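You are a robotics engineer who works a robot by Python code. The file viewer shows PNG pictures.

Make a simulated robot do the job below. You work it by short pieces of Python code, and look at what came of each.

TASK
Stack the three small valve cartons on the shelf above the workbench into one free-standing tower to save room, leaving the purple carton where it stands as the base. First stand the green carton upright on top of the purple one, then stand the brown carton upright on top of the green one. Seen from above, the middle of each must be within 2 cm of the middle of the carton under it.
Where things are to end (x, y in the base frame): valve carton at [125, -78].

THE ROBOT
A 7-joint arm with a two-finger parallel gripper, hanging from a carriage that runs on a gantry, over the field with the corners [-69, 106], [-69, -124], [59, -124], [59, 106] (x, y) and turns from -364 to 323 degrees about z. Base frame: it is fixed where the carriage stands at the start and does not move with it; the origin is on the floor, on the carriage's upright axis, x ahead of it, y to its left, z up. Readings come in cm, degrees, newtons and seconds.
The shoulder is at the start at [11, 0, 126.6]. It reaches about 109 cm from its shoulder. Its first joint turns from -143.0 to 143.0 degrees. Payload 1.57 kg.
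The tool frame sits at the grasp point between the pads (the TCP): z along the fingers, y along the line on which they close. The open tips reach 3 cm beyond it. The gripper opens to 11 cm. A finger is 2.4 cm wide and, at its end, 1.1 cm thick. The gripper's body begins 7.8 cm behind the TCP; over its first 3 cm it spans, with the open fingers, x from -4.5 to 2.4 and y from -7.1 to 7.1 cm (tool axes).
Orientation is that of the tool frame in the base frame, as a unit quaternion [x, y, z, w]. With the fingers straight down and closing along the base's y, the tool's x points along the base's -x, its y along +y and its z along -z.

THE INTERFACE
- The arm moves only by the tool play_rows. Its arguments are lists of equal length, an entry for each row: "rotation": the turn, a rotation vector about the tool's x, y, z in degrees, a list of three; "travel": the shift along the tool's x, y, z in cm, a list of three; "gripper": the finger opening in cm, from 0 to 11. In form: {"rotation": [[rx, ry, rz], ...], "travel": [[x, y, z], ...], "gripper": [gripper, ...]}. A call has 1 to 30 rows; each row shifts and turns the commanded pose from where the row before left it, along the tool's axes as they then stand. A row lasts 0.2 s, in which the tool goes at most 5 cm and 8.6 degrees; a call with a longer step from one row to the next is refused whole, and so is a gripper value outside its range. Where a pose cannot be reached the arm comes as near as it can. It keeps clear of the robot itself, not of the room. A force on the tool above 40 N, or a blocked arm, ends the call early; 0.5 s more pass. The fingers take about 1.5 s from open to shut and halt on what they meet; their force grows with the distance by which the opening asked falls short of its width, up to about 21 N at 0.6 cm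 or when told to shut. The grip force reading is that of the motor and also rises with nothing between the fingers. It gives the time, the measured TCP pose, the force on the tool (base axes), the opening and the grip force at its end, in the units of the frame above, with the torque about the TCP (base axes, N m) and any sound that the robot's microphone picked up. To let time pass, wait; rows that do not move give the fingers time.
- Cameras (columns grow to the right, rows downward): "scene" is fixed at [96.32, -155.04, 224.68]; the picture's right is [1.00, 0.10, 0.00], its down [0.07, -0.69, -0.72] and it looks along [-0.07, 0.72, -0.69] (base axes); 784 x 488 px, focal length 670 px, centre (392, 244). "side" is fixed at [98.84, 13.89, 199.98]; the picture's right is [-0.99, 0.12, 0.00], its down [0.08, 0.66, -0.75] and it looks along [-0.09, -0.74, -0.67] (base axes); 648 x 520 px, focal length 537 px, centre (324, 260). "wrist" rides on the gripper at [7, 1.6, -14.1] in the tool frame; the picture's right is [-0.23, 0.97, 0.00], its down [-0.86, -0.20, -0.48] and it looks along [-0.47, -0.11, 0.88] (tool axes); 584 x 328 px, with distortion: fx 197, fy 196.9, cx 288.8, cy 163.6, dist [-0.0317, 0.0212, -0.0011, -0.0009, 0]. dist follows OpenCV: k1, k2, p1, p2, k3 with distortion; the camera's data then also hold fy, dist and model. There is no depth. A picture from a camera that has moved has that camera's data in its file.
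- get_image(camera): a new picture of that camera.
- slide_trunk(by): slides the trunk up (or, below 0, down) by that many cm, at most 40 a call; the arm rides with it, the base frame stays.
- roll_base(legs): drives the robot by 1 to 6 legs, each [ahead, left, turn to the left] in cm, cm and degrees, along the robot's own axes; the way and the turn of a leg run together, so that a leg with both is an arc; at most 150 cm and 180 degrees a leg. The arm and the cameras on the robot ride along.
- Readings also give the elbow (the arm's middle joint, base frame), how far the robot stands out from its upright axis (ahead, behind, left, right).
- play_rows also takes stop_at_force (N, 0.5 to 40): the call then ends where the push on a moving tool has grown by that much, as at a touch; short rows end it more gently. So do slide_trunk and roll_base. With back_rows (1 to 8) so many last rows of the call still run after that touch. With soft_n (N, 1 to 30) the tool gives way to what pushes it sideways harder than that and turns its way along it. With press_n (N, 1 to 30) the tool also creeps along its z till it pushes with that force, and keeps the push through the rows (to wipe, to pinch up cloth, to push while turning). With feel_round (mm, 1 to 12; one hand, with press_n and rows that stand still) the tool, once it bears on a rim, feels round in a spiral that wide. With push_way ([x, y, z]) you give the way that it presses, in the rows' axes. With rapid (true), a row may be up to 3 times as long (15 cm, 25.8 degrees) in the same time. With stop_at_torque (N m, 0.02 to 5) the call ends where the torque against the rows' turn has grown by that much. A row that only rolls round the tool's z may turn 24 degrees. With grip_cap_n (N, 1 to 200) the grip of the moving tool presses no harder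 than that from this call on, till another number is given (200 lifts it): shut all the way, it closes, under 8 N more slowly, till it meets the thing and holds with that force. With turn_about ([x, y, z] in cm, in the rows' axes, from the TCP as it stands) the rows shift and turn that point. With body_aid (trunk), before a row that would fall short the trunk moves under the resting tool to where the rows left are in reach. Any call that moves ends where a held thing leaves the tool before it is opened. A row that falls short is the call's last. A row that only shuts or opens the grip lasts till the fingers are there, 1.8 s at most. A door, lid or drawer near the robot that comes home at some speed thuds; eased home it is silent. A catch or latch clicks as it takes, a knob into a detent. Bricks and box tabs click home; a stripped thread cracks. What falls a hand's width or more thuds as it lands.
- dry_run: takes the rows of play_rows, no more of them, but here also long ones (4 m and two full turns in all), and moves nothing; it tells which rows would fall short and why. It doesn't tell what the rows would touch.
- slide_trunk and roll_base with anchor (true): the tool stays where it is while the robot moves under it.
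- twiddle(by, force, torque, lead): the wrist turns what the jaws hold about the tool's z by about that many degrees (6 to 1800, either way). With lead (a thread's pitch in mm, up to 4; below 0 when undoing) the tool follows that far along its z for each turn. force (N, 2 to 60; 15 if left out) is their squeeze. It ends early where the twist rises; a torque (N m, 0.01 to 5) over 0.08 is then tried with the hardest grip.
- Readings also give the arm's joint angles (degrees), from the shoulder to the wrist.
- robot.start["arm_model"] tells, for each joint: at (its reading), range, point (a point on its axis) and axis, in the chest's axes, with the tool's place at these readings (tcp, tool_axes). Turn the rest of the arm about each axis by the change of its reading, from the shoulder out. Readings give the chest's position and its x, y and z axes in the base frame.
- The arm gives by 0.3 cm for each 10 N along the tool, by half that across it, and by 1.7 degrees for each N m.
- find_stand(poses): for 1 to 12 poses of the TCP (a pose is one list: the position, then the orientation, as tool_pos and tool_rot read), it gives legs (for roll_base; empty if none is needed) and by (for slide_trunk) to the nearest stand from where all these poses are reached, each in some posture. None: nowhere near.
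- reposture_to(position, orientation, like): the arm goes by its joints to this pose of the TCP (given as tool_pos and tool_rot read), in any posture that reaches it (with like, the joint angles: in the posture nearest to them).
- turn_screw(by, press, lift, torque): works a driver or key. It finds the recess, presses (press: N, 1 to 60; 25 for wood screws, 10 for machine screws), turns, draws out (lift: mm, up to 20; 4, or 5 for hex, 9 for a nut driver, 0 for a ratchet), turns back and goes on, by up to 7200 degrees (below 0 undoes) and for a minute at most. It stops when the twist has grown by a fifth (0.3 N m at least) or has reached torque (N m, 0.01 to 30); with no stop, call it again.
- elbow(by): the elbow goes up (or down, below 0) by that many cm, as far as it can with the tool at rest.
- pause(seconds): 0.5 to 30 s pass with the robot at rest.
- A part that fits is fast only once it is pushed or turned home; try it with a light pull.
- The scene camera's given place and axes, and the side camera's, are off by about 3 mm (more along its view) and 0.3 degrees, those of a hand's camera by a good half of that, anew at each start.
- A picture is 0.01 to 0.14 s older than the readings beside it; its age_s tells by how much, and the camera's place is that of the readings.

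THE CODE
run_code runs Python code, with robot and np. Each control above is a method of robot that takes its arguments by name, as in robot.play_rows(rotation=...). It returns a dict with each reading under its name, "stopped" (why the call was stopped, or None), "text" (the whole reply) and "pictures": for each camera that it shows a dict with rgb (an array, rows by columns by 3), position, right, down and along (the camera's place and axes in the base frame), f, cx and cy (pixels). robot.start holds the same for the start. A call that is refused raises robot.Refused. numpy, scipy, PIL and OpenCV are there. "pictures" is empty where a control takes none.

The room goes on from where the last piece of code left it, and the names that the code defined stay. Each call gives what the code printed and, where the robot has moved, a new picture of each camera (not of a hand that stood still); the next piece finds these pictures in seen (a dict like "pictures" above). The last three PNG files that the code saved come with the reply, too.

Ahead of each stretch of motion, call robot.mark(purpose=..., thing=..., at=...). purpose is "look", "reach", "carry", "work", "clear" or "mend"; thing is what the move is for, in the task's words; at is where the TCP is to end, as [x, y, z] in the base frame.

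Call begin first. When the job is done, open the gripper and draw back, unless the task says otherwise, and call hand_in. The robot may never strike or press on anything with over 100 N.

Request:
begin()

```text
The code runs in /workdir/runs/start0.
t: 0.0
tool_pos: [28.67, -58.97, 100.06]
tool_rot: [0.0, 1.0, 0.0, 0.0]
force: [0.5, -0.3, 0.0]
wrist_torque: [0.01, 0.01, 0.0]
gripper_width: 11.01
gripper_force: 0.1
joint angles: [28.1, 37.3, 28.0, 4.2, -20.5, -39.3, -92.0]
elbow: [29.57, -37.76, 124.08]
trunk travel left (down, up): [-27.9, 31.6]
robot x, y, heading: [-0.18, -0.17, -0.4]
stands out: [36.9, 14.0, 10.3, 66.1]
chest position: [-0.01, -0.09, 118.08]
chest axes: [[1.0, 0.0, 0.0], [0.0, 1.0, 0.0], [0.0, 0.0, 1.0]]
at 0 s; pictures: scene, wrist, side
```

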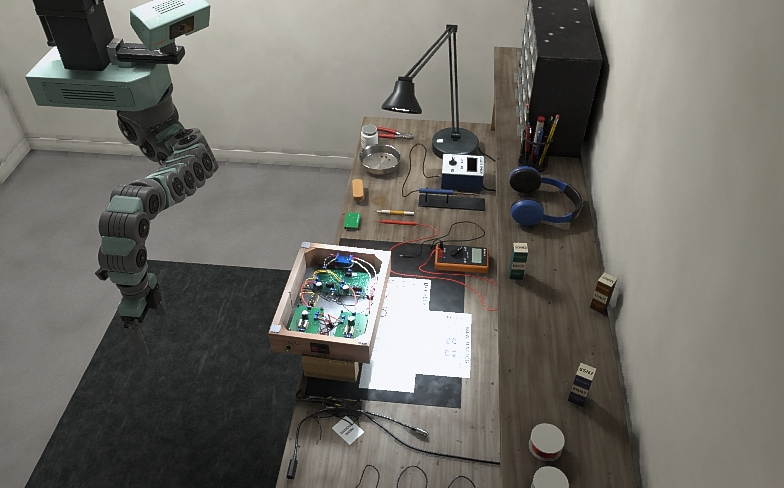

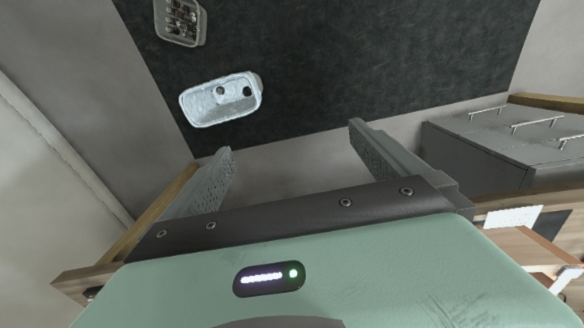

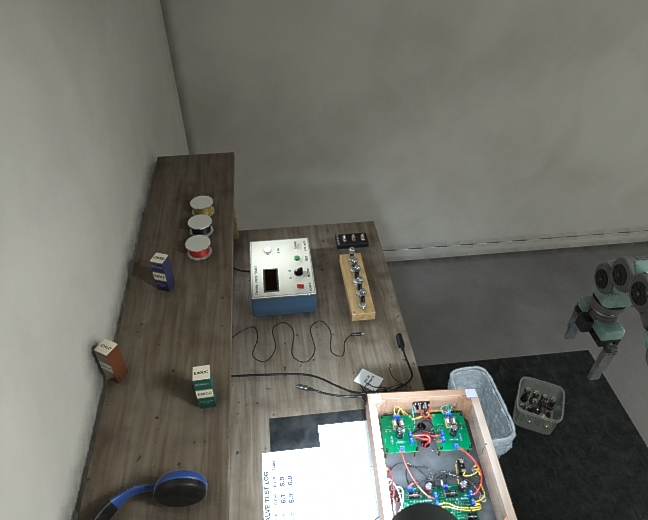

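```python
from PIL import Image
import cv2, json
S=robot.start
print({k:(v if k not in('pictures','text') else None) for k,v in S.items()})
P=S['pictures']
for c in P:
    print(c,{k:v for k,v in P[c].items() if k!='rgb'})
def crop(pic,x0,y0,x1,y1,s,name=None,grid=True):
    im=Image.fromarray(pic['rgb'] if isinstance(pic,dict) else pic).crop((x0,y0,x1,y1)).resize(((x1-x0)*s,(y1-y0)*s),Image.BICUBIC)
    if name: im.save(name)
    return im
crop(P['scene'],480,220,660,440,5,'a.png')
crop(P['side'],75,230,245,420,6,'b.png')
```

```text
{'stopped': None, 'text': None, 't': 0.0, 'tool_pos': [28.67, -58.97, 100.06], 'tool_rot': [0.0, 1.0, 0.0, 0.0], 'force': [0.5, -0.3, 0.0], 'wrist_torque': [0.01, 0.01, 0.0], 'gripper_width': 11.01, 'gripper_force': 0.1, 'joint angles': [28.1, 37.3, 28.0, 4.2, -20.5, -39.3, -92.0], 'elbow': [29.57, -37.76, 124.08], 'trunk travel left (down, up)': [-27.9, 31.6], 'robot x, y, heading': [-0.18, -0.17, -0.4], 'stands out': [36.9, 14.0, 10.3, 66.1], 'chest position': [-0.01, -0.09, 118.08], 'chest axes': [[1.0, 0.0, 0.0], [0.0, 1.0, 0.0], [0.0, 0.0, 1.0]], 'pictures': None, 'arm_model': {'at': [28.11, 37.28, 27.98, 4.23, -20.47, -39.35, -92.02], 'range': [[-141.0, 141.0], [-24.0, 37.0], [-36.0, 36.0], [-17.0, 37.0], [-164.0, 164.0], [-39.0, 39.0], [-172.0, 172.0]], 'point': [[11.0, 0.0, 8.5], [20.02, -4.82, -6.92], [28.62, -12.88, -2.35], [29.43, -37.56, 5.69], [29.23, -43.31, 8.75], [28.68, -59.03, 5.21], [28.68, -59.03, -0.79]], 'axis': [[0.0, 0.0, -1.0], [-1.4133, -2.6462, 0.0], [0.6565, -0.3506, -1.8564], [-3.7686, -0.5252, -1.2335], [-0.0308, -0.8823, 0.4697], [-2.9982, 0.1051, 0.0011], [-0.0004, 0.0004, -1.0]], 'slides': [False, False, False, False, False, False, False], 'tcp': [28.67, -59.02, -18.09], 'tool_axes': [[-1.0, -0.0003, 0.0004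], [-0.0003, 1.0, 0.0004], [-0.0004, 0.0004, -1.0]]}}
scene {'position': array([  96.32, -155.04,  224.68]), 'right': array([0.9951, 0.0987, 0.    ]), 'down': array([ 0.0684, -0.6898, -0.7207]), 'along': array([-0.0711,  0.7172, -0.6932]), 'f': 670.4, 'cx': 392.0, 'cy': 244.0, 'age_s': 0.035}
wrist {'position': array([ 21.72, -57.35, 114.22]), 'right': array([2.265e-01, 9.740e-01, 6.000e-04]), 'down': array([ 0.8553, -0.1992,  0.4783]), 'along': array([ 0.466 , -0.1078, -0.8782]), 'f': 197.0, 'cx': 288.8, 'cy': 163.6, 'fy': 196.9, 'dist': array([-0.0317,  0.0212, -0.0011, -0.0009,  0.    ]), 'model': 'radial', 'age_s': 0.026}
side {'position': array([ 98.84,  13.89, 199.98]), 'right': array([-0.9932,  0.1164,  0.    ]), 'down': array([ 0.0775,  0.6611, -0.7463]), 'along': array([-0.0869, -0.7413, -0.6656]), 'f': 536.6, 'cx': 324.0, 'cy': 260.0, 'age_s': 0.019}
at 0 s; pictures: a.png, b.png
```

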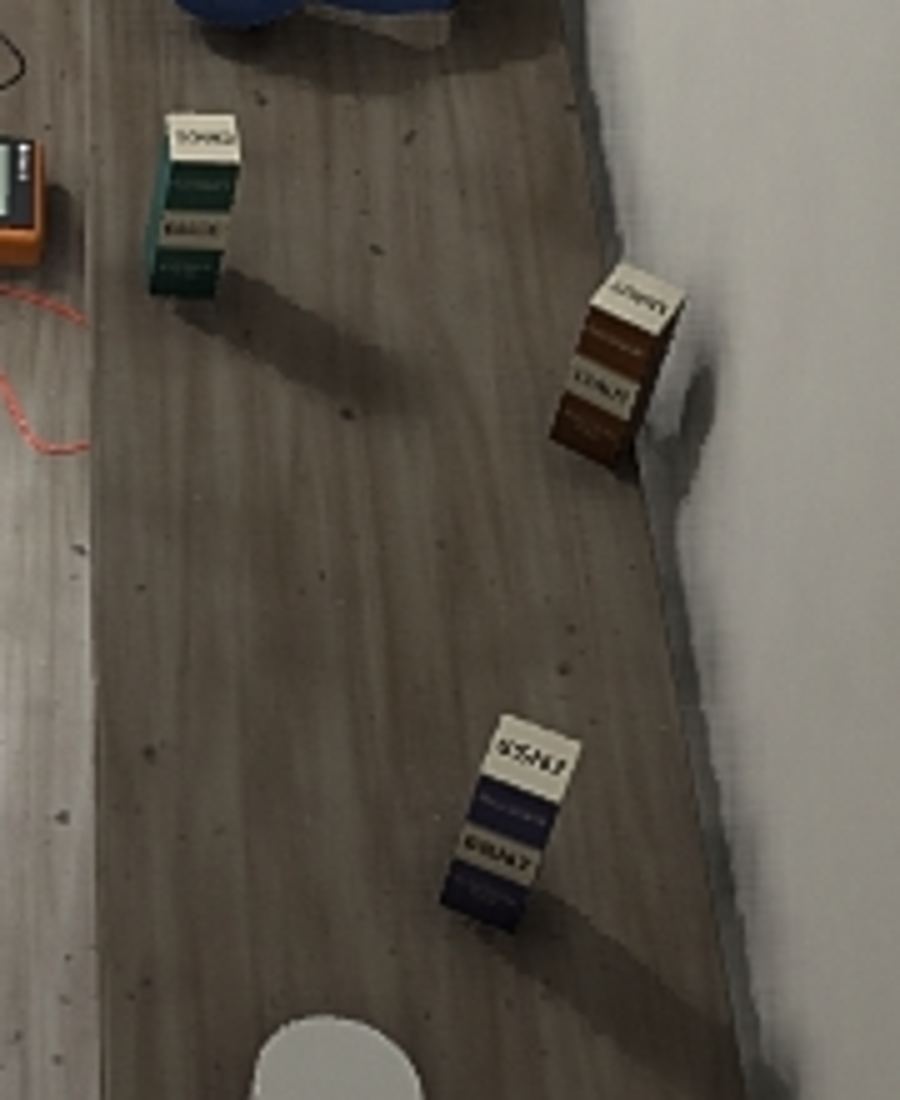

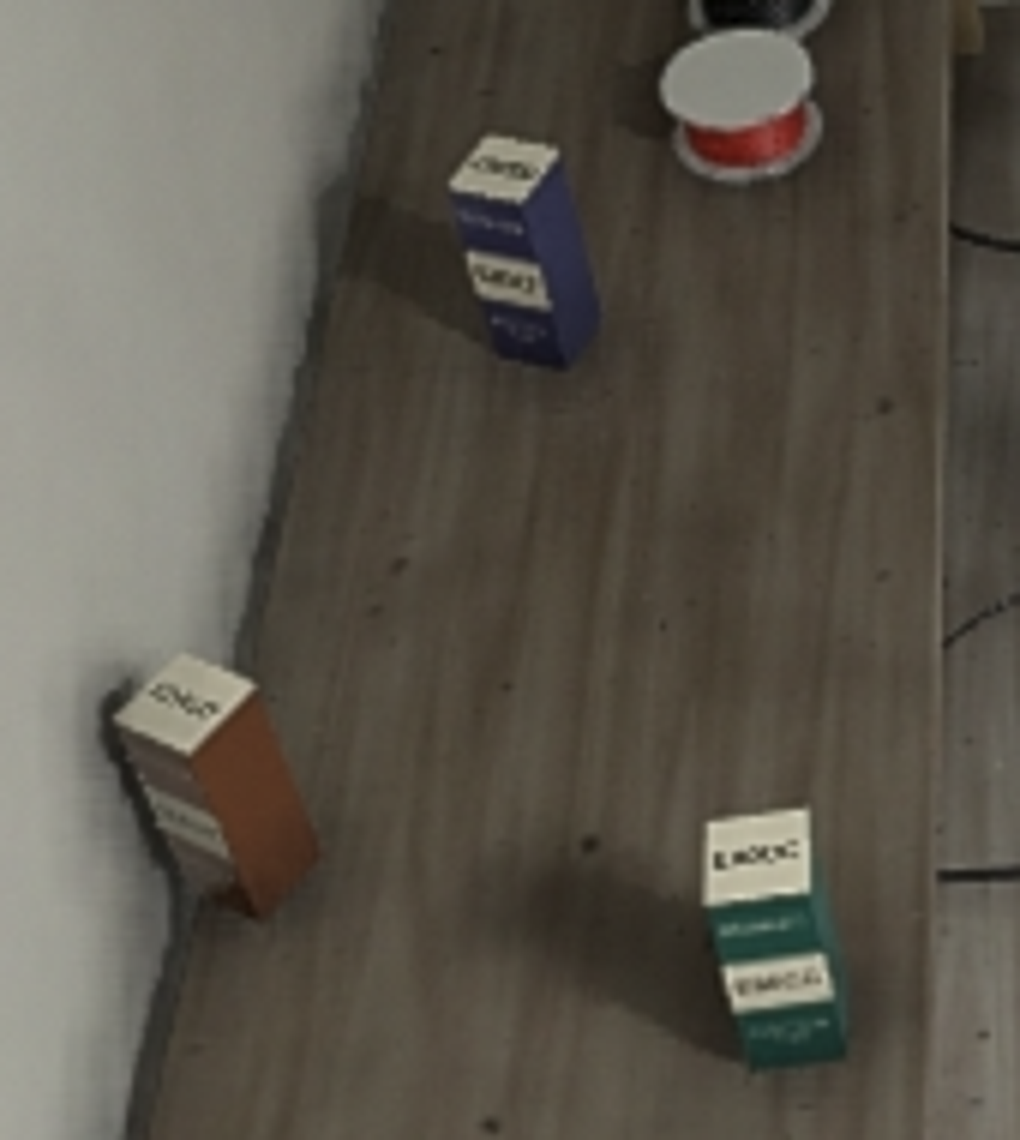

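```python
from scipy.spatial.transform import Rotation as Rot, Slerp
from scipy.optimize import least_squares
np.set_printoptions(precision=2,suppress=True,linewidth=160)
def ray(pic,u,v):
    if 'dist' in pic:
        K=np.array([[pic['f'],0,pic['cx']],[0,pic['fy'],pic['cy']],[0,0,1]])
        x,y=cv2.undistortPoints(np.array([[[u,v]]],float),K,np.array(pic['dist']))[0,0]
    else:
        x=(u-pic['cx'])/pic['f'];y=(v-pic['cy'])/pic['f']
    d=pic['along']+x*pic['right']+y*pic['down']
    return np.array(pic['position']),d/np.linalg.norm(d)
def proj(pic,X):
    X=np.atleast_2d(X)-pic['position']
    c=np.stack([X@pic['right'],X@pic['down'],X@pic['along']],1)
    if 'dist' in pic:
        K=np.array([[pic['f'],0,pic['cx']],[0,pic['fy'],pic['cy']],[0,0,1]])
        return cv2.projectPoints(c,np.zeros(3),np.zeros(3),K,np.array(pic['dist']))[0][:,0]
    return np.stack([pic['cx']+pic['f']*c[:,0]/c[:,2],pic['cy']+pic['f']*c[:,1]/c[:,2]],1)
def tri(rays):
    A=np.zeros((3,3));b=np.zeros(3)
    for o,d in rays:
        M=np.eye(3)-np.outer(d,d);A+=M;b+=M@o
    X=np.linalg.solve(A,b)
    return X,[np.linalg.norm(np.cross(X-o,d)) for o,d in rays]
def onz(pic,u,v,z):
    o,d=ray(pic,u,v);return o+d*(z-o[2])/d[2]
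sc=lambda p:(480+p[0]/5,220+p[1]/5)
sd=lambda p:(75+p[0]/6,230+p[1]/6)
pairs={'green':[((166,115),(811,895)),((235,115),(705,907)),((240,164),(706,822)),((170,161),(808,808))],
'brown':[((623,263),(190,756)),((685,292),(115,718)),((657,336),(186,654)),((590,305),(256,686))],
'purple':[((503,714),(523,202)),((582,739),(448,187)),((560,802),(486,136)),((479,773),(560,148))]}
tops={}
for k,pp in pairs.items():
    Xs=[]
    for a,b in pp:
        X,e=tri([ray(P['scene'],*sc(a)),ray(P['side'],*sd(b))]);Xs.append(X);print(k,X,np.array(e))
    Xs=np.array(Xs);tops[k]=Xs
    print(' centre',Xs.mean(0),[ (round(np.linalg.norm(Xs[(i+1)%4]-Xs[i]),2),round(np.degrees(np.arctan2(*(Xs[(i+1)%4]-Xs[i])[[1,0]])),1)) for i in range(4)])
# bottoms
def zat(pic,uv,xy):
    o,d=ray(pic,*uv); t=((xy-o[:2])@d[:2])/(d[:2]@d[:2]); return o+t*d
print(zat(P['scene'],sc((150,293)),tops['green'][3][:2]),zat(P['scene'],sc((213,298)),tops['green'][2][:2]))
print(zat(P['side'],sd((846,1058)),tops['green'][0][:2]),zat(P['side'],sd((750,1072)),tops['green'][1][:2]))
print(zat(P['scene'],sc((550,437)),tops['brown'][3][:2]),zat(P['scene'],sc((612,467)),tops['brown'][2][:2]))
print(zat(P['side'],sd((260,920)),tops['brown'][0][:2]),zat(P['side'],sd((320,853)),tops['brown'][3][:2]))
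print(zat(P['scene'],sc((441,903)),tops['purple'][3][:2]),zat(P['scene'],sc((514,932)),tops['purple'][2][:2]))
print(zat(P['side'],sd((566,371)),tops['purple'][0][:2]),zat(P['side'],sd((498,357)),tops['purple'][1][:2]))
```

```text
green [112.41 -44.89 121.08] [0.18 0.18]
green [115.45 -44.74 121.21] [0.18 0.18]
green [115.58 -47.84 121.2 ] [0.13 0.13]
green [112.53 -47.98 121.24] [0.12 0.12]
 centre [113.99 -46.36 121.18] [(np.float64(3.05), np.float64(3.0)), (np.float64(3.1), np.float64(-87.7)), (np.float64(3.05), np.float64(-177.4)), (np.float64(3.09), np.float64(92.3))]
brown [131.51 -52.27 121.14] [0.18 0.18]
brown [133.92 -53.88 121.32] [0.1 0.1]
brown [132.38 -56.43 121.16] [0.18 0.18]
brown [129.9  -54.85 121.13] [0.11 0.11]
 centre [131.93 -54.36 121.19] [(np.float64(2.91), np.float64(-33.8)), (np.float64(2.98), np.float64(-121.3)), (np.float64(2.94), np.float64(147.5)), (np.float64(3.04), np.float64(57.9))]
purple [123.99 -76.67 121.33] [0.14 0.14]
purple [126.76 -77.65 121.48] [0.15 0.15]
purple [125.69 -80.49 121.38] [0.1 0.1]
purple [122.87 -79.48 121.38] [0.09 0.09]
 centre [124.83 -78.58 121.39] [(np.float64(2.94), np.float64(-19.5)), (np.float64(3.03), np.float64(-110.6)), (np.float64(2.99), np.float64(160.2)), (np.float64(3.02), np.float64(68.3))]
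[112.79 -48.02 112.84] [115.68 -47.85 112.64]
[112.34 -44.91 112.54] [115.29 -44.78 112.5 ]
[130.03 -54.89 112.73] [132.48 -56.47 112.84]
[131.39 -52.33 112.54] [129.88 -54.85 112.49]
[123.09 -79.56 112.94] [125.79 -80.53 112.85]
[123.95 -76.68 112.58] [126.6  -77.7  112.63]
at 0 s; pictures: none, as the robot has not moved
```

```python
zs=112.65
for p in [(560,20),(600,250),(640,490),(690,780),(745,1090),(90,100),(95,600),(100,1080)]:
    print('scene',p,onz(P['scene'],*sc(p),zs))
for p in [(395,10),(330,300),(255,640),(190,950),(148,1130),(948,100),(942,600),(935,1100)]:
    print('side',p,onz(P['side'],*sd(p),zs))
# amp chassis corners
for a,b in [((275,328),(471,393)),((371,345),(367,395))]:
    print(tri([ray(P['scene'],*a),ray(P['side'],*b)]))
print('spool',tri([ray(P['scene'],547,438),ray(P['side'],198,243)]))
print('headphone',tri([ray(P['scene'],527,208),ray(P['side'],181,485)]))
def gam(pic,g=0.6): return (255*(pic['rgb']/255.)**g).astype(np.uint8)
crop(gam(P['scene']),570,255,650,345,12,'a.png')
crop(gam(P['side']),75,320,155,410,12,'b.png')
crop(gam(P['scene']),10,0,260,370,3,'c.png')
```

```text
scene (560, 20) [133.63 -27.08 112.65]
scene (600, 250) [133.65 -43.02 112.65]
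scene (640, 490) [133.59 -57.49 112.65]
scene (690, 780) [133.59 -72.58 112.65]
scene (745, 1090) [133.65 -86.4  112.65]
scene (90, 100) [110.28 -35.2  112.65]
scene (95, 600) [110.04 -65.83 112.65]
scene (100, 1080) [109.87 -88.35 112.65]
side (395, 10) [133.43 -99.9  112.65]
side (330, 300) [133.48 -81.67 112.65]
side (255, 640) [133.49 -64.33 112.65]
side (190, 950) [133.39 -51.33 112.65]
side (148, 1130) [133.46 -44.76 112.65]
side (948, 100) [109.58 -91.04 112.65]
side (942, 600) [109.54 -63.37 112.65]
side (935, 1100) [109.54 -43.01 112.65]
(array([ 57.06, -53.43,  94.99]), [np.float64(0.15295894740675056), np.float64(0.15295894740676055)])
(array([ 81.04, -55.96,  94.57]), [np.float64(0.3532883218235338), np.float64(0.3532883218235026)])
spool (array([117.82, -89.76, 115.73]), [np.float64(0.09703272728583125), np.float64(0.09703272728579594)])
headphone (array([116.78, -27.99, 117.23]), [np.float64(0.1567055639738639), np.float64(0.1567055639738854)])
at 0 s; pictures: a.png, b.png, c.png
```

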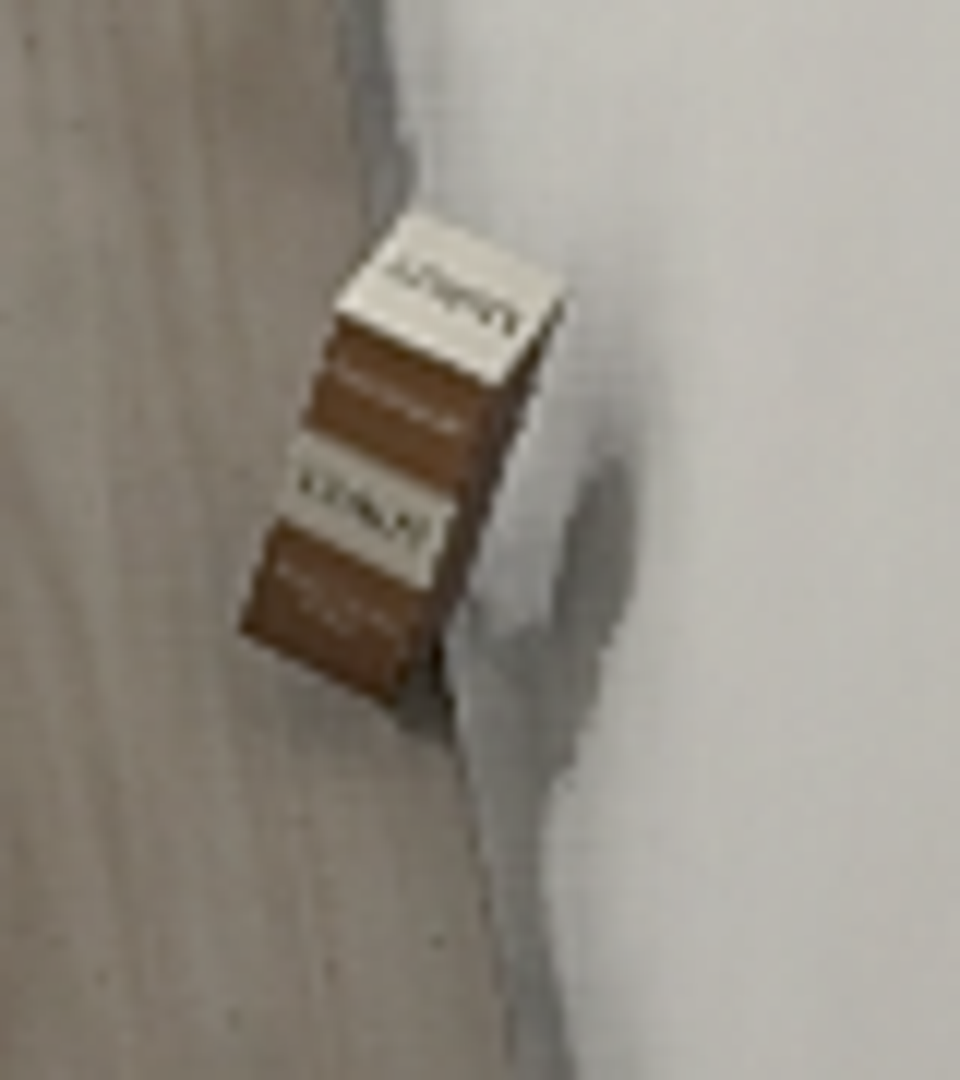

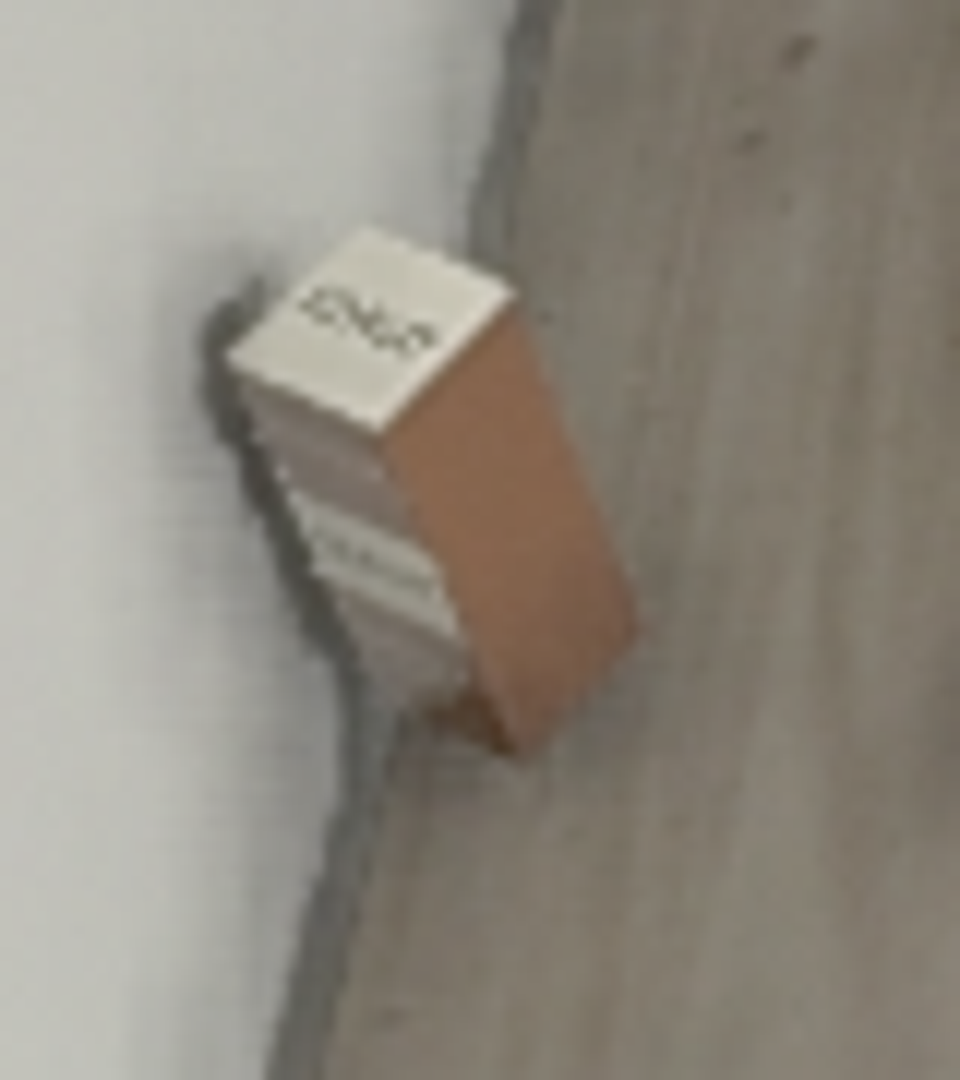

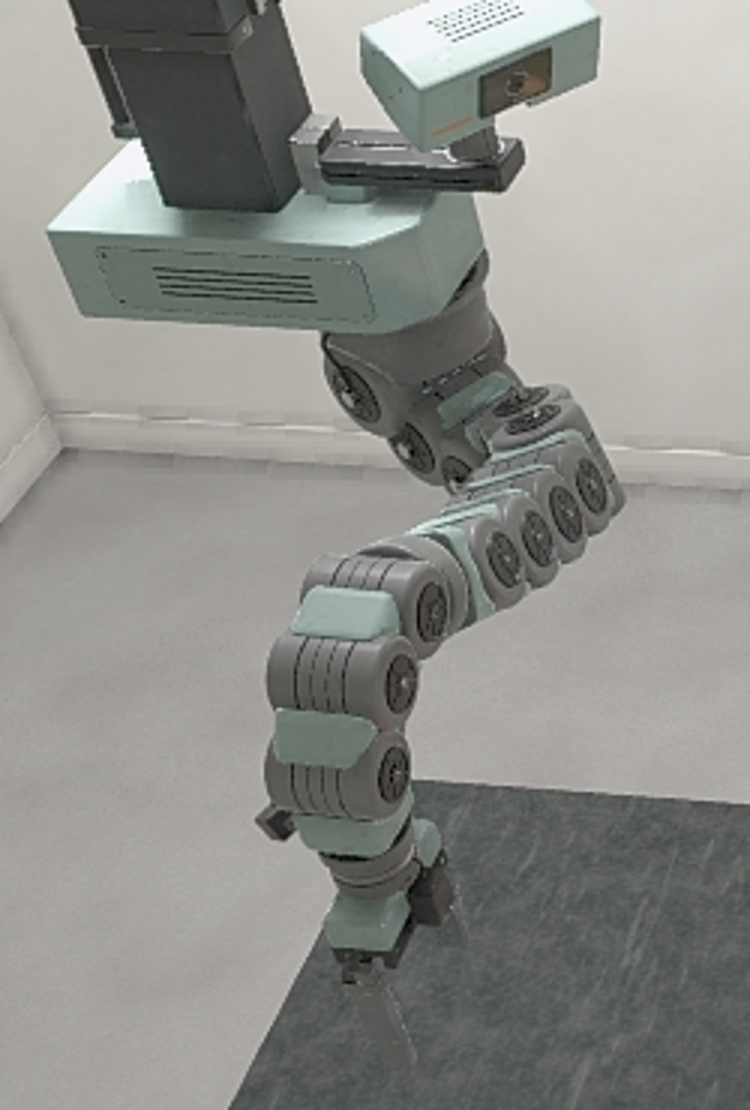

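```python
crop(gam(P['side']),140,0,220,170,6,'a.png')
crop(gam(P['side']),380,215,648,275,4,'b.png')
print(tri([ray(P['scene'],570+618/12,255+455/12),ray(P['side'],75+205/12,320+320/12)]))
print(tri([ray(P['scene'],570+635/12,255+540/12),ray(P['side'],75+255/12,320+280/12)]))
for uv in [(390,260),(640,240)]:
    print(onz(P['side'],*uv,0))
for uv in [(161,2),(189,152)]:
    o,d=ray(P['side'],*uv)
    for y in (-200,-205,-210,-215): print(uv,o+d*(y-o[1])/d[1])
# band boundary
for pic,uv in [(P['scene'],(570+385/12,255+50/12)),(P['scene'],(570+560/12,255+1000/12)),(P['side'],(75+478/12,320+150/12)),(P['side'],(75+282/12,320+1000/12))]:
    o,d=ray(pic,*uv)
    print([o+d*(x-o[0])/d[0] for x in (134.5,135,135.5,136.5)])
print('shadow tip green',onz(P['scene'],*sc((400,390)),zs))
```

```text
(array([135.1, -56.2, 119.5]), [np.float64(0.060234813297354056), np.float64(0.06023481329731486)])
(array([135.08, -57.64, 118.8 ]), [np.float64(0.20780824717130852), np.float64(0.20780824717125393)])
[  36.03 -204.53    0.  ]
[-112.71 -204.78    0.  ]
(161, 2) [ 133.53 -200.    140.03]
(161, 2) [ 134.35 -205.    138.63]
(161, 2) [ 135.16 -210.    137.23]
(161, 2) [ 135.97 -215.    135.83]
(189, 152) [ 133.72 -200.     77.99]
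(189, 152) [ 134.54 -205.     75.14]
(189, 152) [ 135.35 -210.     72.28]
(189, 152) [ 136.17 -215.     69.43]
[array([134.5 , -39.61, 112.87]), array([135.  , -38.09, 111.41]), array([135.5 , -36.58, 109.94]), array([136.5 , -33.56, 107.02])]
[array([134.5 , -63.35, 113.14]), array([135.  , -62.15, 111.68]), array([135.5 , -60.95, 110.22]), array([136.5 , -58.55, 107.3 ])]
[array([134.5 , -66.14, 112.02]), array([135.  , -67.26, 110.79]), array([135.5 , -68.39, 109.55]), array([136.5 , -70.63, 107.09])]
[array([134.5 , -48.42, 112.15]), array([135.  , -49.29, 110.92]), array([135.5 , -50.17, 109.69]), array([136.5 , -51.91, 107.23])]
shadow tip green [123.73 -52.69 112.65]
at 0 s; pictures: a.png, b.png
```

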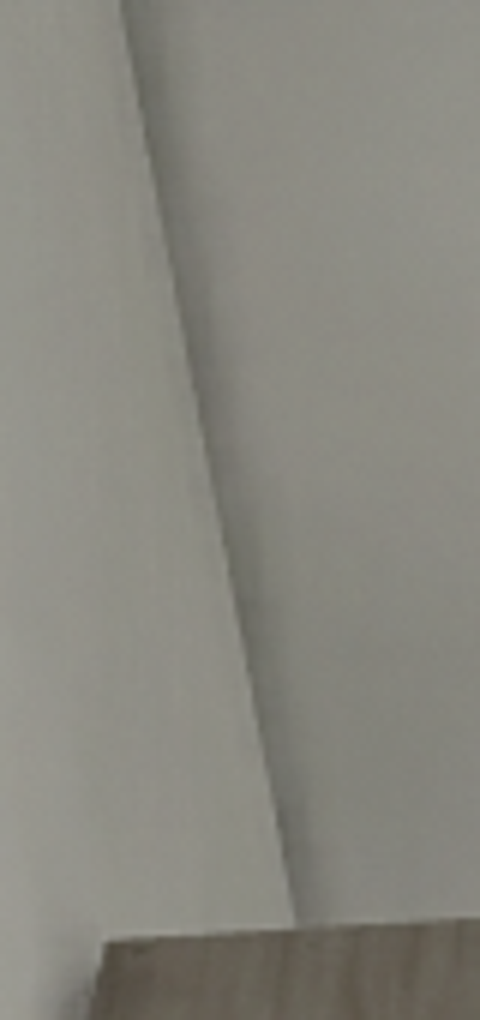

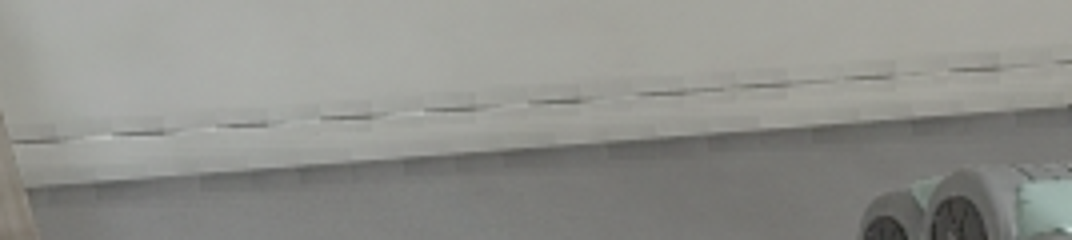

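```python
def Rtool(az,th):
    a=np.radians(az);t=np.radians(th)
    z=np.array([np.cos(a)*np.sin(t),np.sin(a)*np.sin(t),-np.cos(t)]);y=np.array([-np.sin(a),np.cos(a),0]);x=np.cross(y,z)
    return Rot.from_matrix(np.stack([x,y,z],1))
def fk(q,chest=(0,0,0),head=0):
    R=Rot.from_euler('z',head,degrees=True).as_matrix();p=np.array(chest,float)+R@[11,0,0];pts=[p.copy()]
    def rot(ax,a): return Rot.from_rotvec(np.array(ax)*np.radians(a)).as_matrix()
    L=6.517
    R=R@rot([0,0,-1],q[0])
    for ax,a,n in (([0,-1,0],q[1],3),([-1,0,0],q[2],2),([0,-1,0],q[3],4)):
        for i in range(n):
            R=R@rot(ax,a);p=p+R@[0,0,-L];pts.append(p)
    R=R@rot([0,0,-1],q[4]);p=p+R@[0,0,-5.91];pts.append(p)
    for i in range(3):
        R=R@rot([0,-1,0],q[5]);p=p+R@[0,0,-(L if i<2 else 6.0)];pts.append(p)
    R=R@rot([0,0,-1],q[6]);p=p+R@[0,0,-17.3];pts.append(p)
    return p,R@np.diag([-1,1,-1]),np.array(pts)
am=S['arm_model']
p,R,pts=fk(am['at']);print(p,R,pts,sep='\n')
TH=55
G=tops['green'].mean(0);B=tops['brown'].mean(0);U=tops['purple'].mean(0)
def pose(xy,z,az,back):
    R=Rtool(az,TH);return np.array([xy[0],xy[1],z])-back*R.as_matrix()[:,2],R
poses=[pose(G,118.2,2.7,9),pose(G,118.2,2.7,1),pose(G,130,2.7,1),pose(U,126.8,-20.4,1),pose(U,126.8,-20.4,9),pose(B,118,-32.4,10),pose(B,118,-32.4,2.5),pose(U,138,-20.4,2.5),pose(U,135,-20.4,2.5),pose(U,135,-20.4,14)]
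PL=[list(p)+list(R.as_quat()) for p,R in poses]
r=robot.find_stand(poses=PL);print(r['text'] if r else r)
```

```text
[ 28.68 -59.03 -18.11]
[[-1. -0. -0.]
 [-0.  1.  0.]
 [ 0.  0. -1.]]
[[ 11.     0.     0.  ]
 [ 14.48  -1.86  -5.19]
 [ 20.02  -4.82  -6.92]
 [ 25.36  -7.67  -4.5 ]
 [ 28.63 -12.88  -2.36]
 [ 29.07 -19.24  -1.  ]
 [ 29.36 -25.5    0.8 ]
 [ 29.48 -31.62   3.03]
 [ 29.44 -37.57   5.69]
 [ 29.24 -43.32   8.75]
 [ 29.06 -48.54  11.52]
 [ 28.84 -54.93  10.24]
 [ 28.69 -59.05   5.19]
 [ 28.69 -59.04  -0.81]
 [ 28.68 -59.03 -18.11]]
legs: [[37.5, -37.5, 0.0]]
by: 20.0
at 0 s; pictures: scene, wrist, side
```

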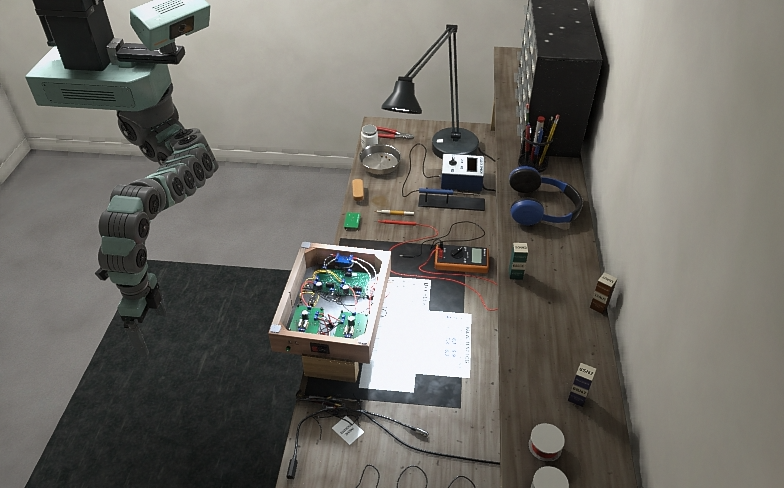

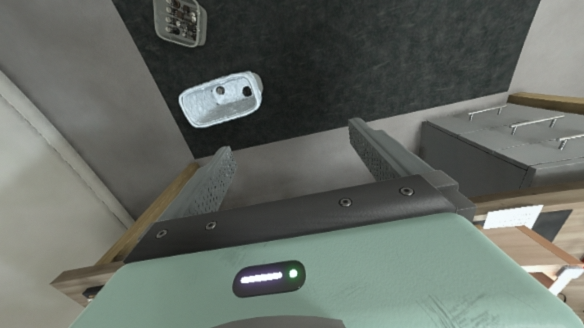

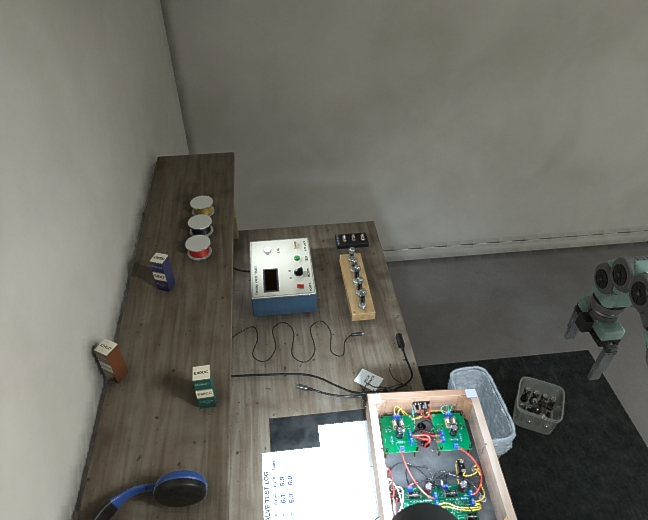

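```python
rng_=np.array(am['range']);mid=rng_.mean(1);half=(rng_[:,1]-rng_[:,0])/2
def Rx(a):c,s=np.cos(a),np.sin(a);return np.array([[1,0,0],[0,c,-s],[0,s,c]])
def Ry(a):c,s=np.cos(a),np.sin(a);return np.array([[c,0,s],[0,1,0],[-s,0,c]])
def Rz(a):c,s=np.cos(a),np.sin(a);return np.array([[c,-s,0],[s,c,0],[0,0,1]])
def fkj(q,chest,head):
    qr=np.radians(q);R=Rz(np.radians(head));p=np.array(chest,float)+R@[11,0,0];L=6.517
    seq=[(0,2,0)]+[(1,1,L)]*3+[(2,0,L)]*2+[(3,1,L)]*4+[(4,2,5.91)]+[(5,1,L),(5,1,L),(5,1,6.0)]+[(6,2,17.3)]
    H=[];pts=[]
    for j,ax,l in seq:
        H.append((j,-R[:,ax],p));R=R@(Rx,Ry,Rz)[ax](-qr[j]);p=p-l*R[:,2];pts.append(p)
    J=np.zeros((6,7));A=np.array([h[1] for h in H]);C=np.cross(A,p-np.array([h[2] for h in H]))
    for i,h in enumerate(H): J[:3,h[0]]+=C[i];J[3:,h[0]]+=A[i]*30
    return p,R,J*np.pi/180,np.array(pts)
def ik(q,pt,Rt,chest,head,n=15,ns=0.3):
    q=np.array(q,float);Rt=Rt.as_matrix()
    for i in range(n):
        p,R,J,pts=fkj(q,chest,head)
        e=np.r_[pt-p,30*Rot.from_matrix(Rt@R.T).as_rotvec()]
        Js=J*half;Ji=Js.T@np.linalg.inv(Js@Js.T+0.5*np.eye(6));u=(q-mid)/half
        d=Ji@e+(np.eye(7)-Ji@Js)@(-ns*u**3)*(i<n-3)
        d*=min(1,0.25/max(1e-9,abs(d).max()))
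        q=np.clip(q+d*half,rng_[:,0],rng_[:,1])
    p,R,J,pts=fkj(q,chest,head);e=np.r_[pt-p,30*Rot.from_matrix(Rt@R.T).as_rotvec()]
    return q,np.linalg.norm(e),np.linalg.svd(J*half)[1][-1],pts
res=[]
for bx in (30,38,46,54):
  for by in (-10,-20,-30,-40,-50):
    for dz in (20,25,30):
        q=np.array(am['at']);worst=0;err=0;sv=1e9
        for p,R in poses:
            q,e,s,_=ik(q,p,R,(bx,by,118.08+dz),0,n=22);worst=max(worst,abs((q-mid)/half).max());err=max(err,e);sv=min(sv,s)
        res.append((round(worst,2),round(err,2),round(sv,1),bx,by,dz))
for r in sorted(res)[:25]:print(*r)
```

```text
1.0 40.35 2.1 54 -10 20
1.0 41.18 1.1 54 -20 20
1.0 41.87 3.0 54 -10 25
1.0 42.09 4.4 54 -30 20
1.0 42.19 0.6 46 -20 20
1.0 42.52 1.1 54 -20 25
1.0 42.54 3.0 46 -10 20
1.0 42.82 0.7 46 -30 20
1.0 43.2 0.5 46 -20 25
1.0 43.8 0.6 54 -20 30
1.0 43.82 3.4 46 -40 20
1.0 43.98 4.0 54 -30 25
1.0 44.31 0.4 46 -30 25
1.0 44.37 2.2 46 -10 25
1.0 44.86 0.6 38 -30 20
1.0 44.87 0.6 38 -20 20
1.0 44.95 3.2 54 -30 30
1.0 45.08 2.6 46 -40 25
1.0 45.17 0.7 54 -10 30
1.0 45.23 0.6 54 -40 20
1.0 45.31 3.5 38 -40 20
1.0 45.81 3.6 46 -30 30
1.0 46.11 0.4 38 -20 25
1.0 46.58 0.5 38 -30 25
1.0 46.99 3.1 38 -40 25
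at 0 s; pictures: none, as the robot has not moved
```

```python
_f=fkj
def fkj(q,chest,head):
    p,R,J,pts=_f(q,chest,head);return p,R*np.array([-1,1,-1]),J,pts
res=[]
for bx in (30,38,46,54):
  for by in (-10,-20,-30,-40,-50):
    for dz in (20,25,30):
        q=np.array(am['at']);worst=0;err=0;sv=1e9
        for p,R in poses:
            q,e,s,_=ik(q,p,R,(bx,by,118.08+dz),0,n=22);worst=max(worst,abs((q-mid)/half).max());err=max(err,e);sv=min(sv,s)
        res.append((round(worst,2),round(err,2),round(sv,1),bx,by,dz))
for r in sorted(res)[:30]:print(*r)
```

```text
0.85 2.09 3.2 30 -40 30
0.87 0.0 7.4 46 -20 30
0.88 0.0 9.2 38 -30 30
0.89 0.0 6.8 38 -30 25
0.89 6.93 0.8 46 -10 30
0.92 0.0 4.3 46 -20 25
0.94 1.64 3.0 30 -50 25
0.94 11.31 2.3 30 -20 30
0.96 0.0 11.1 54 -20 20
0.97 0.0 13.1 54 -20 25
0.98 0.0 14.4 54 -20 30
0.99 0.0 12.6 38 -40 20
0.99 0.0 14.2 38 -40 25
0.99 0.0 14.6 38 -40 30
1.0 0.79 13.3 46 -30 20
1.0 2.65 13.5 38 -50 25
1.0 2.77 13.4 38 -50 30
1.0 3.01 15.0 46 -30 25
1.0 3.7 16.3 46 -30 30
1.0 4.42 13.1 38 -50 20
1.0 4.74 1.5 38 -30 20
1.0 9.53 17.3 54 -30 20
1.0 9.67 17.9 46 -40 20
1.0 13.14 17.0 46 -50 20
1.0 13.38 18.5 54 -30 25
1.0 14.17 19.3 46 -40 25
1.0 15.95 19.6 54 -30 30
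1.0 16.0 2.4 30 -20 25
1.0 17.65 20.5 46 -40 30
1.0 18.19 2.9 30 -10 30
at 0 s; pictures: none, as the robot has not moved
```

```python
import time,itertools
def pose(xy,z,az,back,th):
    R=Rtool(az,th);return np.array([xy[0],xy[1],z])-back*R.as_matrix()[:,2],R
def mk(tg,tb):
    return [pose(G,118.5,2.7,9,tg),pose(G,118.5,2.7,1,tg),pose(G,130,2.7,1,tg),pose(U,127,-20.4,1,tg),pose(U,127,-20.4,8,tg),pose(B,118,-32.4,9,tb),pose(B,118,-32.4,2.5,tb),pose(U,138,-20.4,2.5,tb),pose(U,135,-20.4,2.5,tb),pose(U,135,-20.4,14,tb)]
def ev(ps,bx,by,dz,verbose=False):
    q=np.array(am['at']);worst=0;err=0;sv=1e9
    for p,R in ps:
        q,e,s,pts=ik(q,p,R,(bx,by,118.08+dz),0,n=20);worst=max(worst,abs((q-mid)/half).max());err=max(err,e);sv=min(sv,s)
        if verbose:print(p,q,round(e,2),round(s,1),'minz',pts[:-1,2].min().round(1))
    return round(worst,2),round(err,2),round(sv,1)
t0=time.time();res=[]
for tg,tb in ((35,45),(45,45),(45,55)):
  for bx,by in ((38,-30),(42,-30),(46,-30),(50,-30),(38,-38),(42,-38),(46,-38),(46,-22),(50,-22),(54,-22)):
    for dz in (25,31):
        res.append(ev(mk(tg,tb),bx,by,dz)+(bx,by,dz,tg,tb))
for r in sorted(res)[:30]:print(*r)
print(time.time()-t0)
```

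```text
0.92 0.0 1.9 46 -22 31 45 55
0.92 0.0 9.4 50 -22 31 45 55
0.93 0.0 8.8 42 -30 31 45 55
0.93 1.66 5.5 38 -30 31 45 55
0.94 0.59 1.9 46 -22 31 45 45
0.95 0.0 10.6 38 -38 31 45 55
0.96 0.0 7.6 42 -30 31 45 45
0.96 0.0 8.2 50 -22 31 45 45
0.96 0.0 12.0 54 -22 25 45 55
0.96 0.0 12.8 46 -30 31 45 55
0.97 0.0 4.4 50 -22 25 45 45
0.97 0.0 8.5 50 -22 25 45 55
0.97 0.0 9.6 38 -38 31 45 45
0.97 0.0 12.7 54 -22 31 45 55
0.97 0.0 14.3 42 -38 31 45 55
0.98 0.0 12.0 46 -30 25 45 55
0.99 0.0 3.1 42 -30 25 45 45
0.99 0.0 7.8 42 -30 25 45 55
0.99 1.79 4.4 38 -30 25 45 55
1.0 0.0 11.8 46 -30 31 45 45
1.0 0.18 11.7 54 -22 31 45 45
1.0 0.29 14.8 50 -30 25 45 55
1.0 0.42 6.7 38 -38 25 45 45
1.0 0.42 9.7 38 -38 25 45 55
1.0 0.6 9.6 54 -22 25 45 45
1.0 0.62 13.3 42 -38 25 45 55
1.0 1.23 7.5 54 -22 31 35 45
1.0 1.4 13.0 42 -38 31 45 45
1.0 1.53 16.0 46 -38 25 45 55
1.0 2.24 3.9 50 -22 31 35 45
2.84079647064209
at 0 s; pictures: none, as the robot has not moved
```

```python
res=[]
for tg,tb in ((45,60),(55,55),(55,60),(60,60),(65,65)):
  for bx,by in itertools.product((30,34,38,42,46),(-26,-32,-38,-44)):
    for dz in (22,28,31):
        res.append(ev(mk(tg,tb),bx,by,dz)+(bx,by,dz,tg,tb))
for r in sorted([r for r in res if r[1]<0.05 and r[2]>6])[:25]:print(*r)
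ev(mk(55,60),38,-33,29,True)
ev(mk(60,60),38,-33,29,True)
```

```text
0.83 0.0 7.3 34 -32 31 60 60
0.84 0.0 6.1 38 -26 31 60 60
0.84 0.0 7.3 30 -38 22 65 65
0.84 0.0 7.5 34 -32 28 60 60
0.84 0.0 9.7 34 -32 31 65 65
0.85 0.0 6.4 38 -26 28 60 60
0.85 0.0 8.6 38 -26 31 65 65
0.86 0.0 9.0 38 -26 28 65 65
0.86 0.0 10.0 34 -32 28 65 65
0.86 0.0 10.9 34 -38 31 55 60
0.87 0.0 9.5 34 -38 31 55 55
0.87 0.0 10.8 34 -38 28 55 60
0.88 0.0 7.0 30 -44 22 65 65
0.88 0.0 7.8 38 -26 22 65 65
0.88 0.0 8.9 34 -32 22 65 65
0.89 0.0 10.0 34 -38 28 55 55
0.89 0.0 10.9 34 -38 31 60 60
0.9 0.0 9.2 42 -26 22 55 60
0.9 0.0 9.3 34 -44 31 55 55
0.9 0.0 9.4 42 -26 28 55 55
0.9 0.0 10.0 42 -26 28 55 60
0.9 0.0 10.1 42 -26 31 55 55
0.9 0.0 10.1 42 -26 31 55 60
0.9 0.0 10.5 34 -44 31 55 60
0.9 0.0 10.5 38 -32 28 55 55
[106.63 -46.71 123.66] [ 25.76  10.7   23.08  34.72  63.85 -30.77  20.16] 0.0 25.6 minz 119.0
[113.17 -46.4  119.07] [ 14.02   9.99  19.74  30.26  48.45 -28.85   9.1 ] 0.0 26.0 minz 117.1
[113.17 -46.4  130.57] [ 14.41  15.38  22.25  30.43  59.04 -33.12  15.2 ] 0.0 24.2 minz 122.9
[124.06 -78.29 127.57] [ 23.25  25.38   9.1   10.81  20.96 -22.38 -16.96] 0.0 11.9 minz 132.2
[118.69 -76.29 131.59] [ 23.35  22.48  12.35  17.68  26.58 -28.41  -9.86] 0.0 17.5 minz 128.9
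[125.35 -50.18 122.5 ] [ -7.45  16.24  10.83  21.27 -12.23 -27.2   26.1 ] 0.0 20.2 minz 120.9
[130.1  -53.2  119.25] [ -5.29  18.94   9.15  15.36 -15.16 -21.61  26.75] 0.0 16.0 minz 123.4
[122.8  -77.82 139.25] [ 26.11  26.91   7.82  13.6   20.03 -25.76 -13.29] 0.0 14.2 minz 134.3
[122.8  -77.82 136.25] [ 26.96  25.56   7.33  14.18  20.36 -25.16 -13.08] 0.0 14.9 minz 132.7
[113.46 -74.35 142.  ] [ 25.51  22.9   15.7   22.42  35.85 -32.83  -2.08] 0.0 20.4 minz 129.9
[106.21 -46.73 123.  ] [ 28.12   8.75  21.99  35.52  59.49 -28.55  18.52] 0.0 26.0 minz 117.2
[113.13 -46.4  119.  ] [ 15.54   8.67  18.47  30.74  45.58 -26.69   7.84] 0.0 26.5 minz 115.8
[113.13 -46.4  130.5 ] [ 16.69  13.97  21.3   31.39  56.54 -31.09  15.42] 0.0 25.3 minz 121.3
[124.02 -78.27 127.5 ] [ 22.84  23.57   9.99  12.4   24.45 -21.13 -16.66] 0.0 14.0 minz 129.7
[118.33 -76.16 131.  ] [ 24.36  20.52  12.74  19.22  29.37 -26.71  -8.29] 0.0 19.5 minz 126.4
[125.35 -50.18 122.5 ] [ -7.48  16.24  10.87  21.27 -12.19 -27.2   26.12] 0.0 20.2 minz 120.9
[130.1  -53.2  119.25] [ -5.31  18.94   9.17  15.36 -15.14 -21.6   26.75] 0.0 16.0 minz 123.4
[122.8  -77.82 139.25] [ 26.1   26.91   7.83  13.6   20.03 -25.76 -13.3 ] 0.0 14.2 minz 134.3
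[122.8  -77.82 136.25] [ 26.95  25.56   7.34  14.18  20.37 -25.16 -13.08] 0.0 14.9 minz 132.7
[113.46 -74.35 142.  ] [ 25.51  22.9   15.7   22.42  35.85 -32.83  -2.08] 0.0 20.4 minz 129.9
at 0 s; pictures: none, as the robot has not moved
```

```python
print('lamp',tri([ray(P['scene'],402,103),ray(P['side'],424,506)]))
def interp(wps,v=3.5,w=6.5):
    out=[]
    for (p0,R0),(p1,R1) in zip(wps[:-1],wps[1:]):
        n=int(np.ceil(max(np.linalg.norm(p1-p0)/v,np.degrees((R0.inv()*R1).magnitude())/w,1)))
        sl=Slerp([0,1],Rot.concatenate([R0,R1]))
        for i in range(1,n+1): out.append((p0+(p1-p0)*i/n,sl(i/n)))
    return out
for h in (30,40,45):
    base=np.array([47,-36,0])-Rz(np.radians(h))@[11,0,0];chest=base+[0,0,148.08]
    q=np.array(am['at']);p,R,_,_=fkj(q,chest,h);print(h,base,p)
    for pp,RR in interp([(p,Rot.from_matrix(R)),pose(G,118.5,2.7,9,55)]):
        q,e,s,pts=ik(q,pp,RR,chest,h,n=8,ns=0.05);print('  ',pp,q,round(e,2),round(s,1),pts[:-1,2].min().round(1),pts[:,1].max().round(1))
```

```text
lamp (array([ 84.21, -12.72, 135.55]), [np.float64(0.4793229080828805), np.float64(0.4793229080829047)])
30 [ 37.47 -41.5    0.  ] [ 91.82 -78.28 129.97]
   [ 93.17 -75.41 129.4 ] [ 19.23  36.91  33.06   5.67 -16.21 -39.   -90.07] 1.14 12.2 141.1 -33.0
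   [ 94.51 -72.54 128.83] [ 10.52  36.03  36.     7.23  -9.14 -39.   -86.89] 4.9 12.6 140.8 -30.6
   [ 95.86 -69.67 128.25] [-15.45  31.49  36.    12.06  16.3  -39.   -77.65] 42.66 11.0 139.6 -23.7
   [ 97.21 -66.8  127.68] [ 41.34  21.11  35.26  21.2   81.02 -39.   -25.22] 11.68 15.1 130.9 -36.0
   [ 98.55 -63.93 127.1 ] [ 44.56  19.59  33.91  23.    82.01 -39.   -20.97] 5.95 16.5 129.4 -36.0
   [ 99.9  -61.06 126.53] [ 49.3   18.08  31.3   25.61  84.58 -39.   -10.99] 0.86 18.5 127.8 -36.0
   [101.24 -58.19 125.96] [ 52.4   16.68  29.07  27.96  83.92 -37.26  -2.53] 0.0 20.2 126.3 -36.0
   [102.59 -55.32 125.38] [ 53.72  15.23  27.45  30.    80.89 -35.24   4.81] 0.0 21.7 125.0 -36.0
   [103.94 -52.45 124.81] [ 53.54  13.68  26.22  31.75  75.77 -33.39  11.41] 0.0 23.1 123.3 -36.0
   [105.28 -49.58 124.24] [ 51.9   12.03  25.22  33.17  68.59 -31.75  17.37] 0.0 24.5 121.7 -36.0
   [106.63 -46.71 123.66] [ 48.72  10.29  24.31  34.2   59.41 -30.29  22.63] 0.0 25.9 120.0 -36.0
40 [ 38.57 -43.07   0.  ] [ 98.48 -69.85 129.97]
   [ 99.22 -67.75 129.4 ] [ 20.82  36.72  32.6    5.68 -15.56 -39.   -89.65] 0.98 12.0 141.0 -30.7
   [ 99.96 -65.65 128.83] [ 13.74  35.74  36.     7.14  -8.27 -39.   -86.21] 2.97 12.6 140.7 -28.8
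   [100.7  -63.54 128.25] [ -3.88  30.88  36.    11.25  16.97 -39.   -76.56] 31.52 10.9 139.4 -24.3
   [101.45 -61.44 127.68] [ 41.4   21.93  35.5   19.61  72.83 -39.   -32.76] 11.47 14.0 131.6 -36.0
   [102.19 -59.33 127.1 ] [ 46.44  19.76  34.2   22.3   78.11 -39.   -23.83] 5.48 16.0 129.6 -36.0
   [102.93 -57.23 126.53] [ 52.48  18.2   31.46  24.99  81.23 -39.   -13.42] 0.61 18.2 127.9 -36.0
   [103.67 -55.12 125.96] [ 56.71  16.77  29.23  27.38  81.12 -37.18  -4.65] 0.0 20.0 126.4 -36.0
   [104.41 -53.02 125.38] [ 59.24  15.29  27.61  29.48  78.72 -35.17   3.07] 0.0 21.6 125.0 -36.0
   [105.15 -50.92 124.81] [ 60.39  13.72  26.37  31.34  74.3  -33.31  10.14] 0.0 23.0 123.4 -36.0
   [105.89 -48.81 124.24] [ 60.23  12.06  25.36  32.93  67.92 -31.67  16.7 ] 0.0 24.4 121.7 -36.0
   [106.63 -46.71 123.66] [ 58.68  10.29  24.44  34.19  59.57 -30.24  22.72] 0.0 25.8 120.0 -36.0
45 [ 39.22 -43.78   0.  ] [101.24 -65.24 129.97]
   [101.73 -63.55 129.4 ] [ 21.47  36.64  32.46   5.71 -15.32 -39.   -89.53] 0.92 12.0 141.0 -29.5
   [102.22 -61.87 128.83] [ 15.04  35.59  36.     7.16  -7.87 -39.   -85.98] 2.41 12.5 140.7 -27.9
   [102.71 -60.18 128.25] [  0.26  30.62  36.    11.1   17.37 -39.   -76.08] 28.05 10.9 139.3 -24.1
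   [103.2  -58.5  127.68] [ 41.87  22.01  35.56  19.34  69.15 -39.   -35.56] 10.88 13.7 131.7 -35.3
   [103.69 -56.82 127.1 ] [ 47.91  19.81  34.19  22.12  76.59 -39.   -24.78] 5.26 15.9 129.6 -36.0
   [104.18 -55.13 126.53] [ 54.46  18.24  31.45  24.82  79.88 -39.   -14.26] 0.48 18.2 128.0 -36.0
   [104.67 -53.45 125.96] [ 59.17  16.79  29.26  27.22  79.98 -37.14  -5.39] 0.0 20.0 126.5 -36.0
   [105.16 -51.76 125.38] [ 62.23  15.3   27.65  29.33  77.81 -35.13   2.45] 0.0 21.5 125.1 -36.0
   [105.65 -50.08 124.81] [ 63.97  13.73  26.43  31.21  73.68 -33.28   9.69] 0.0 23.0 123.4 -36.0
   [106.14 -48.39 124.24] [ 64.48  12.06  25.42  32.85  67.62 -31.63  16.47] 0.0 24.4 121.7 -36.0
   [106.63 -46.71 123.66] [ 63.67  10.29  24.5   34.19  59.63 -30.22  22.76] 0.0 25.8 120.1 -36.0
at 0 s; pictures: none, as the robot has not moved
```

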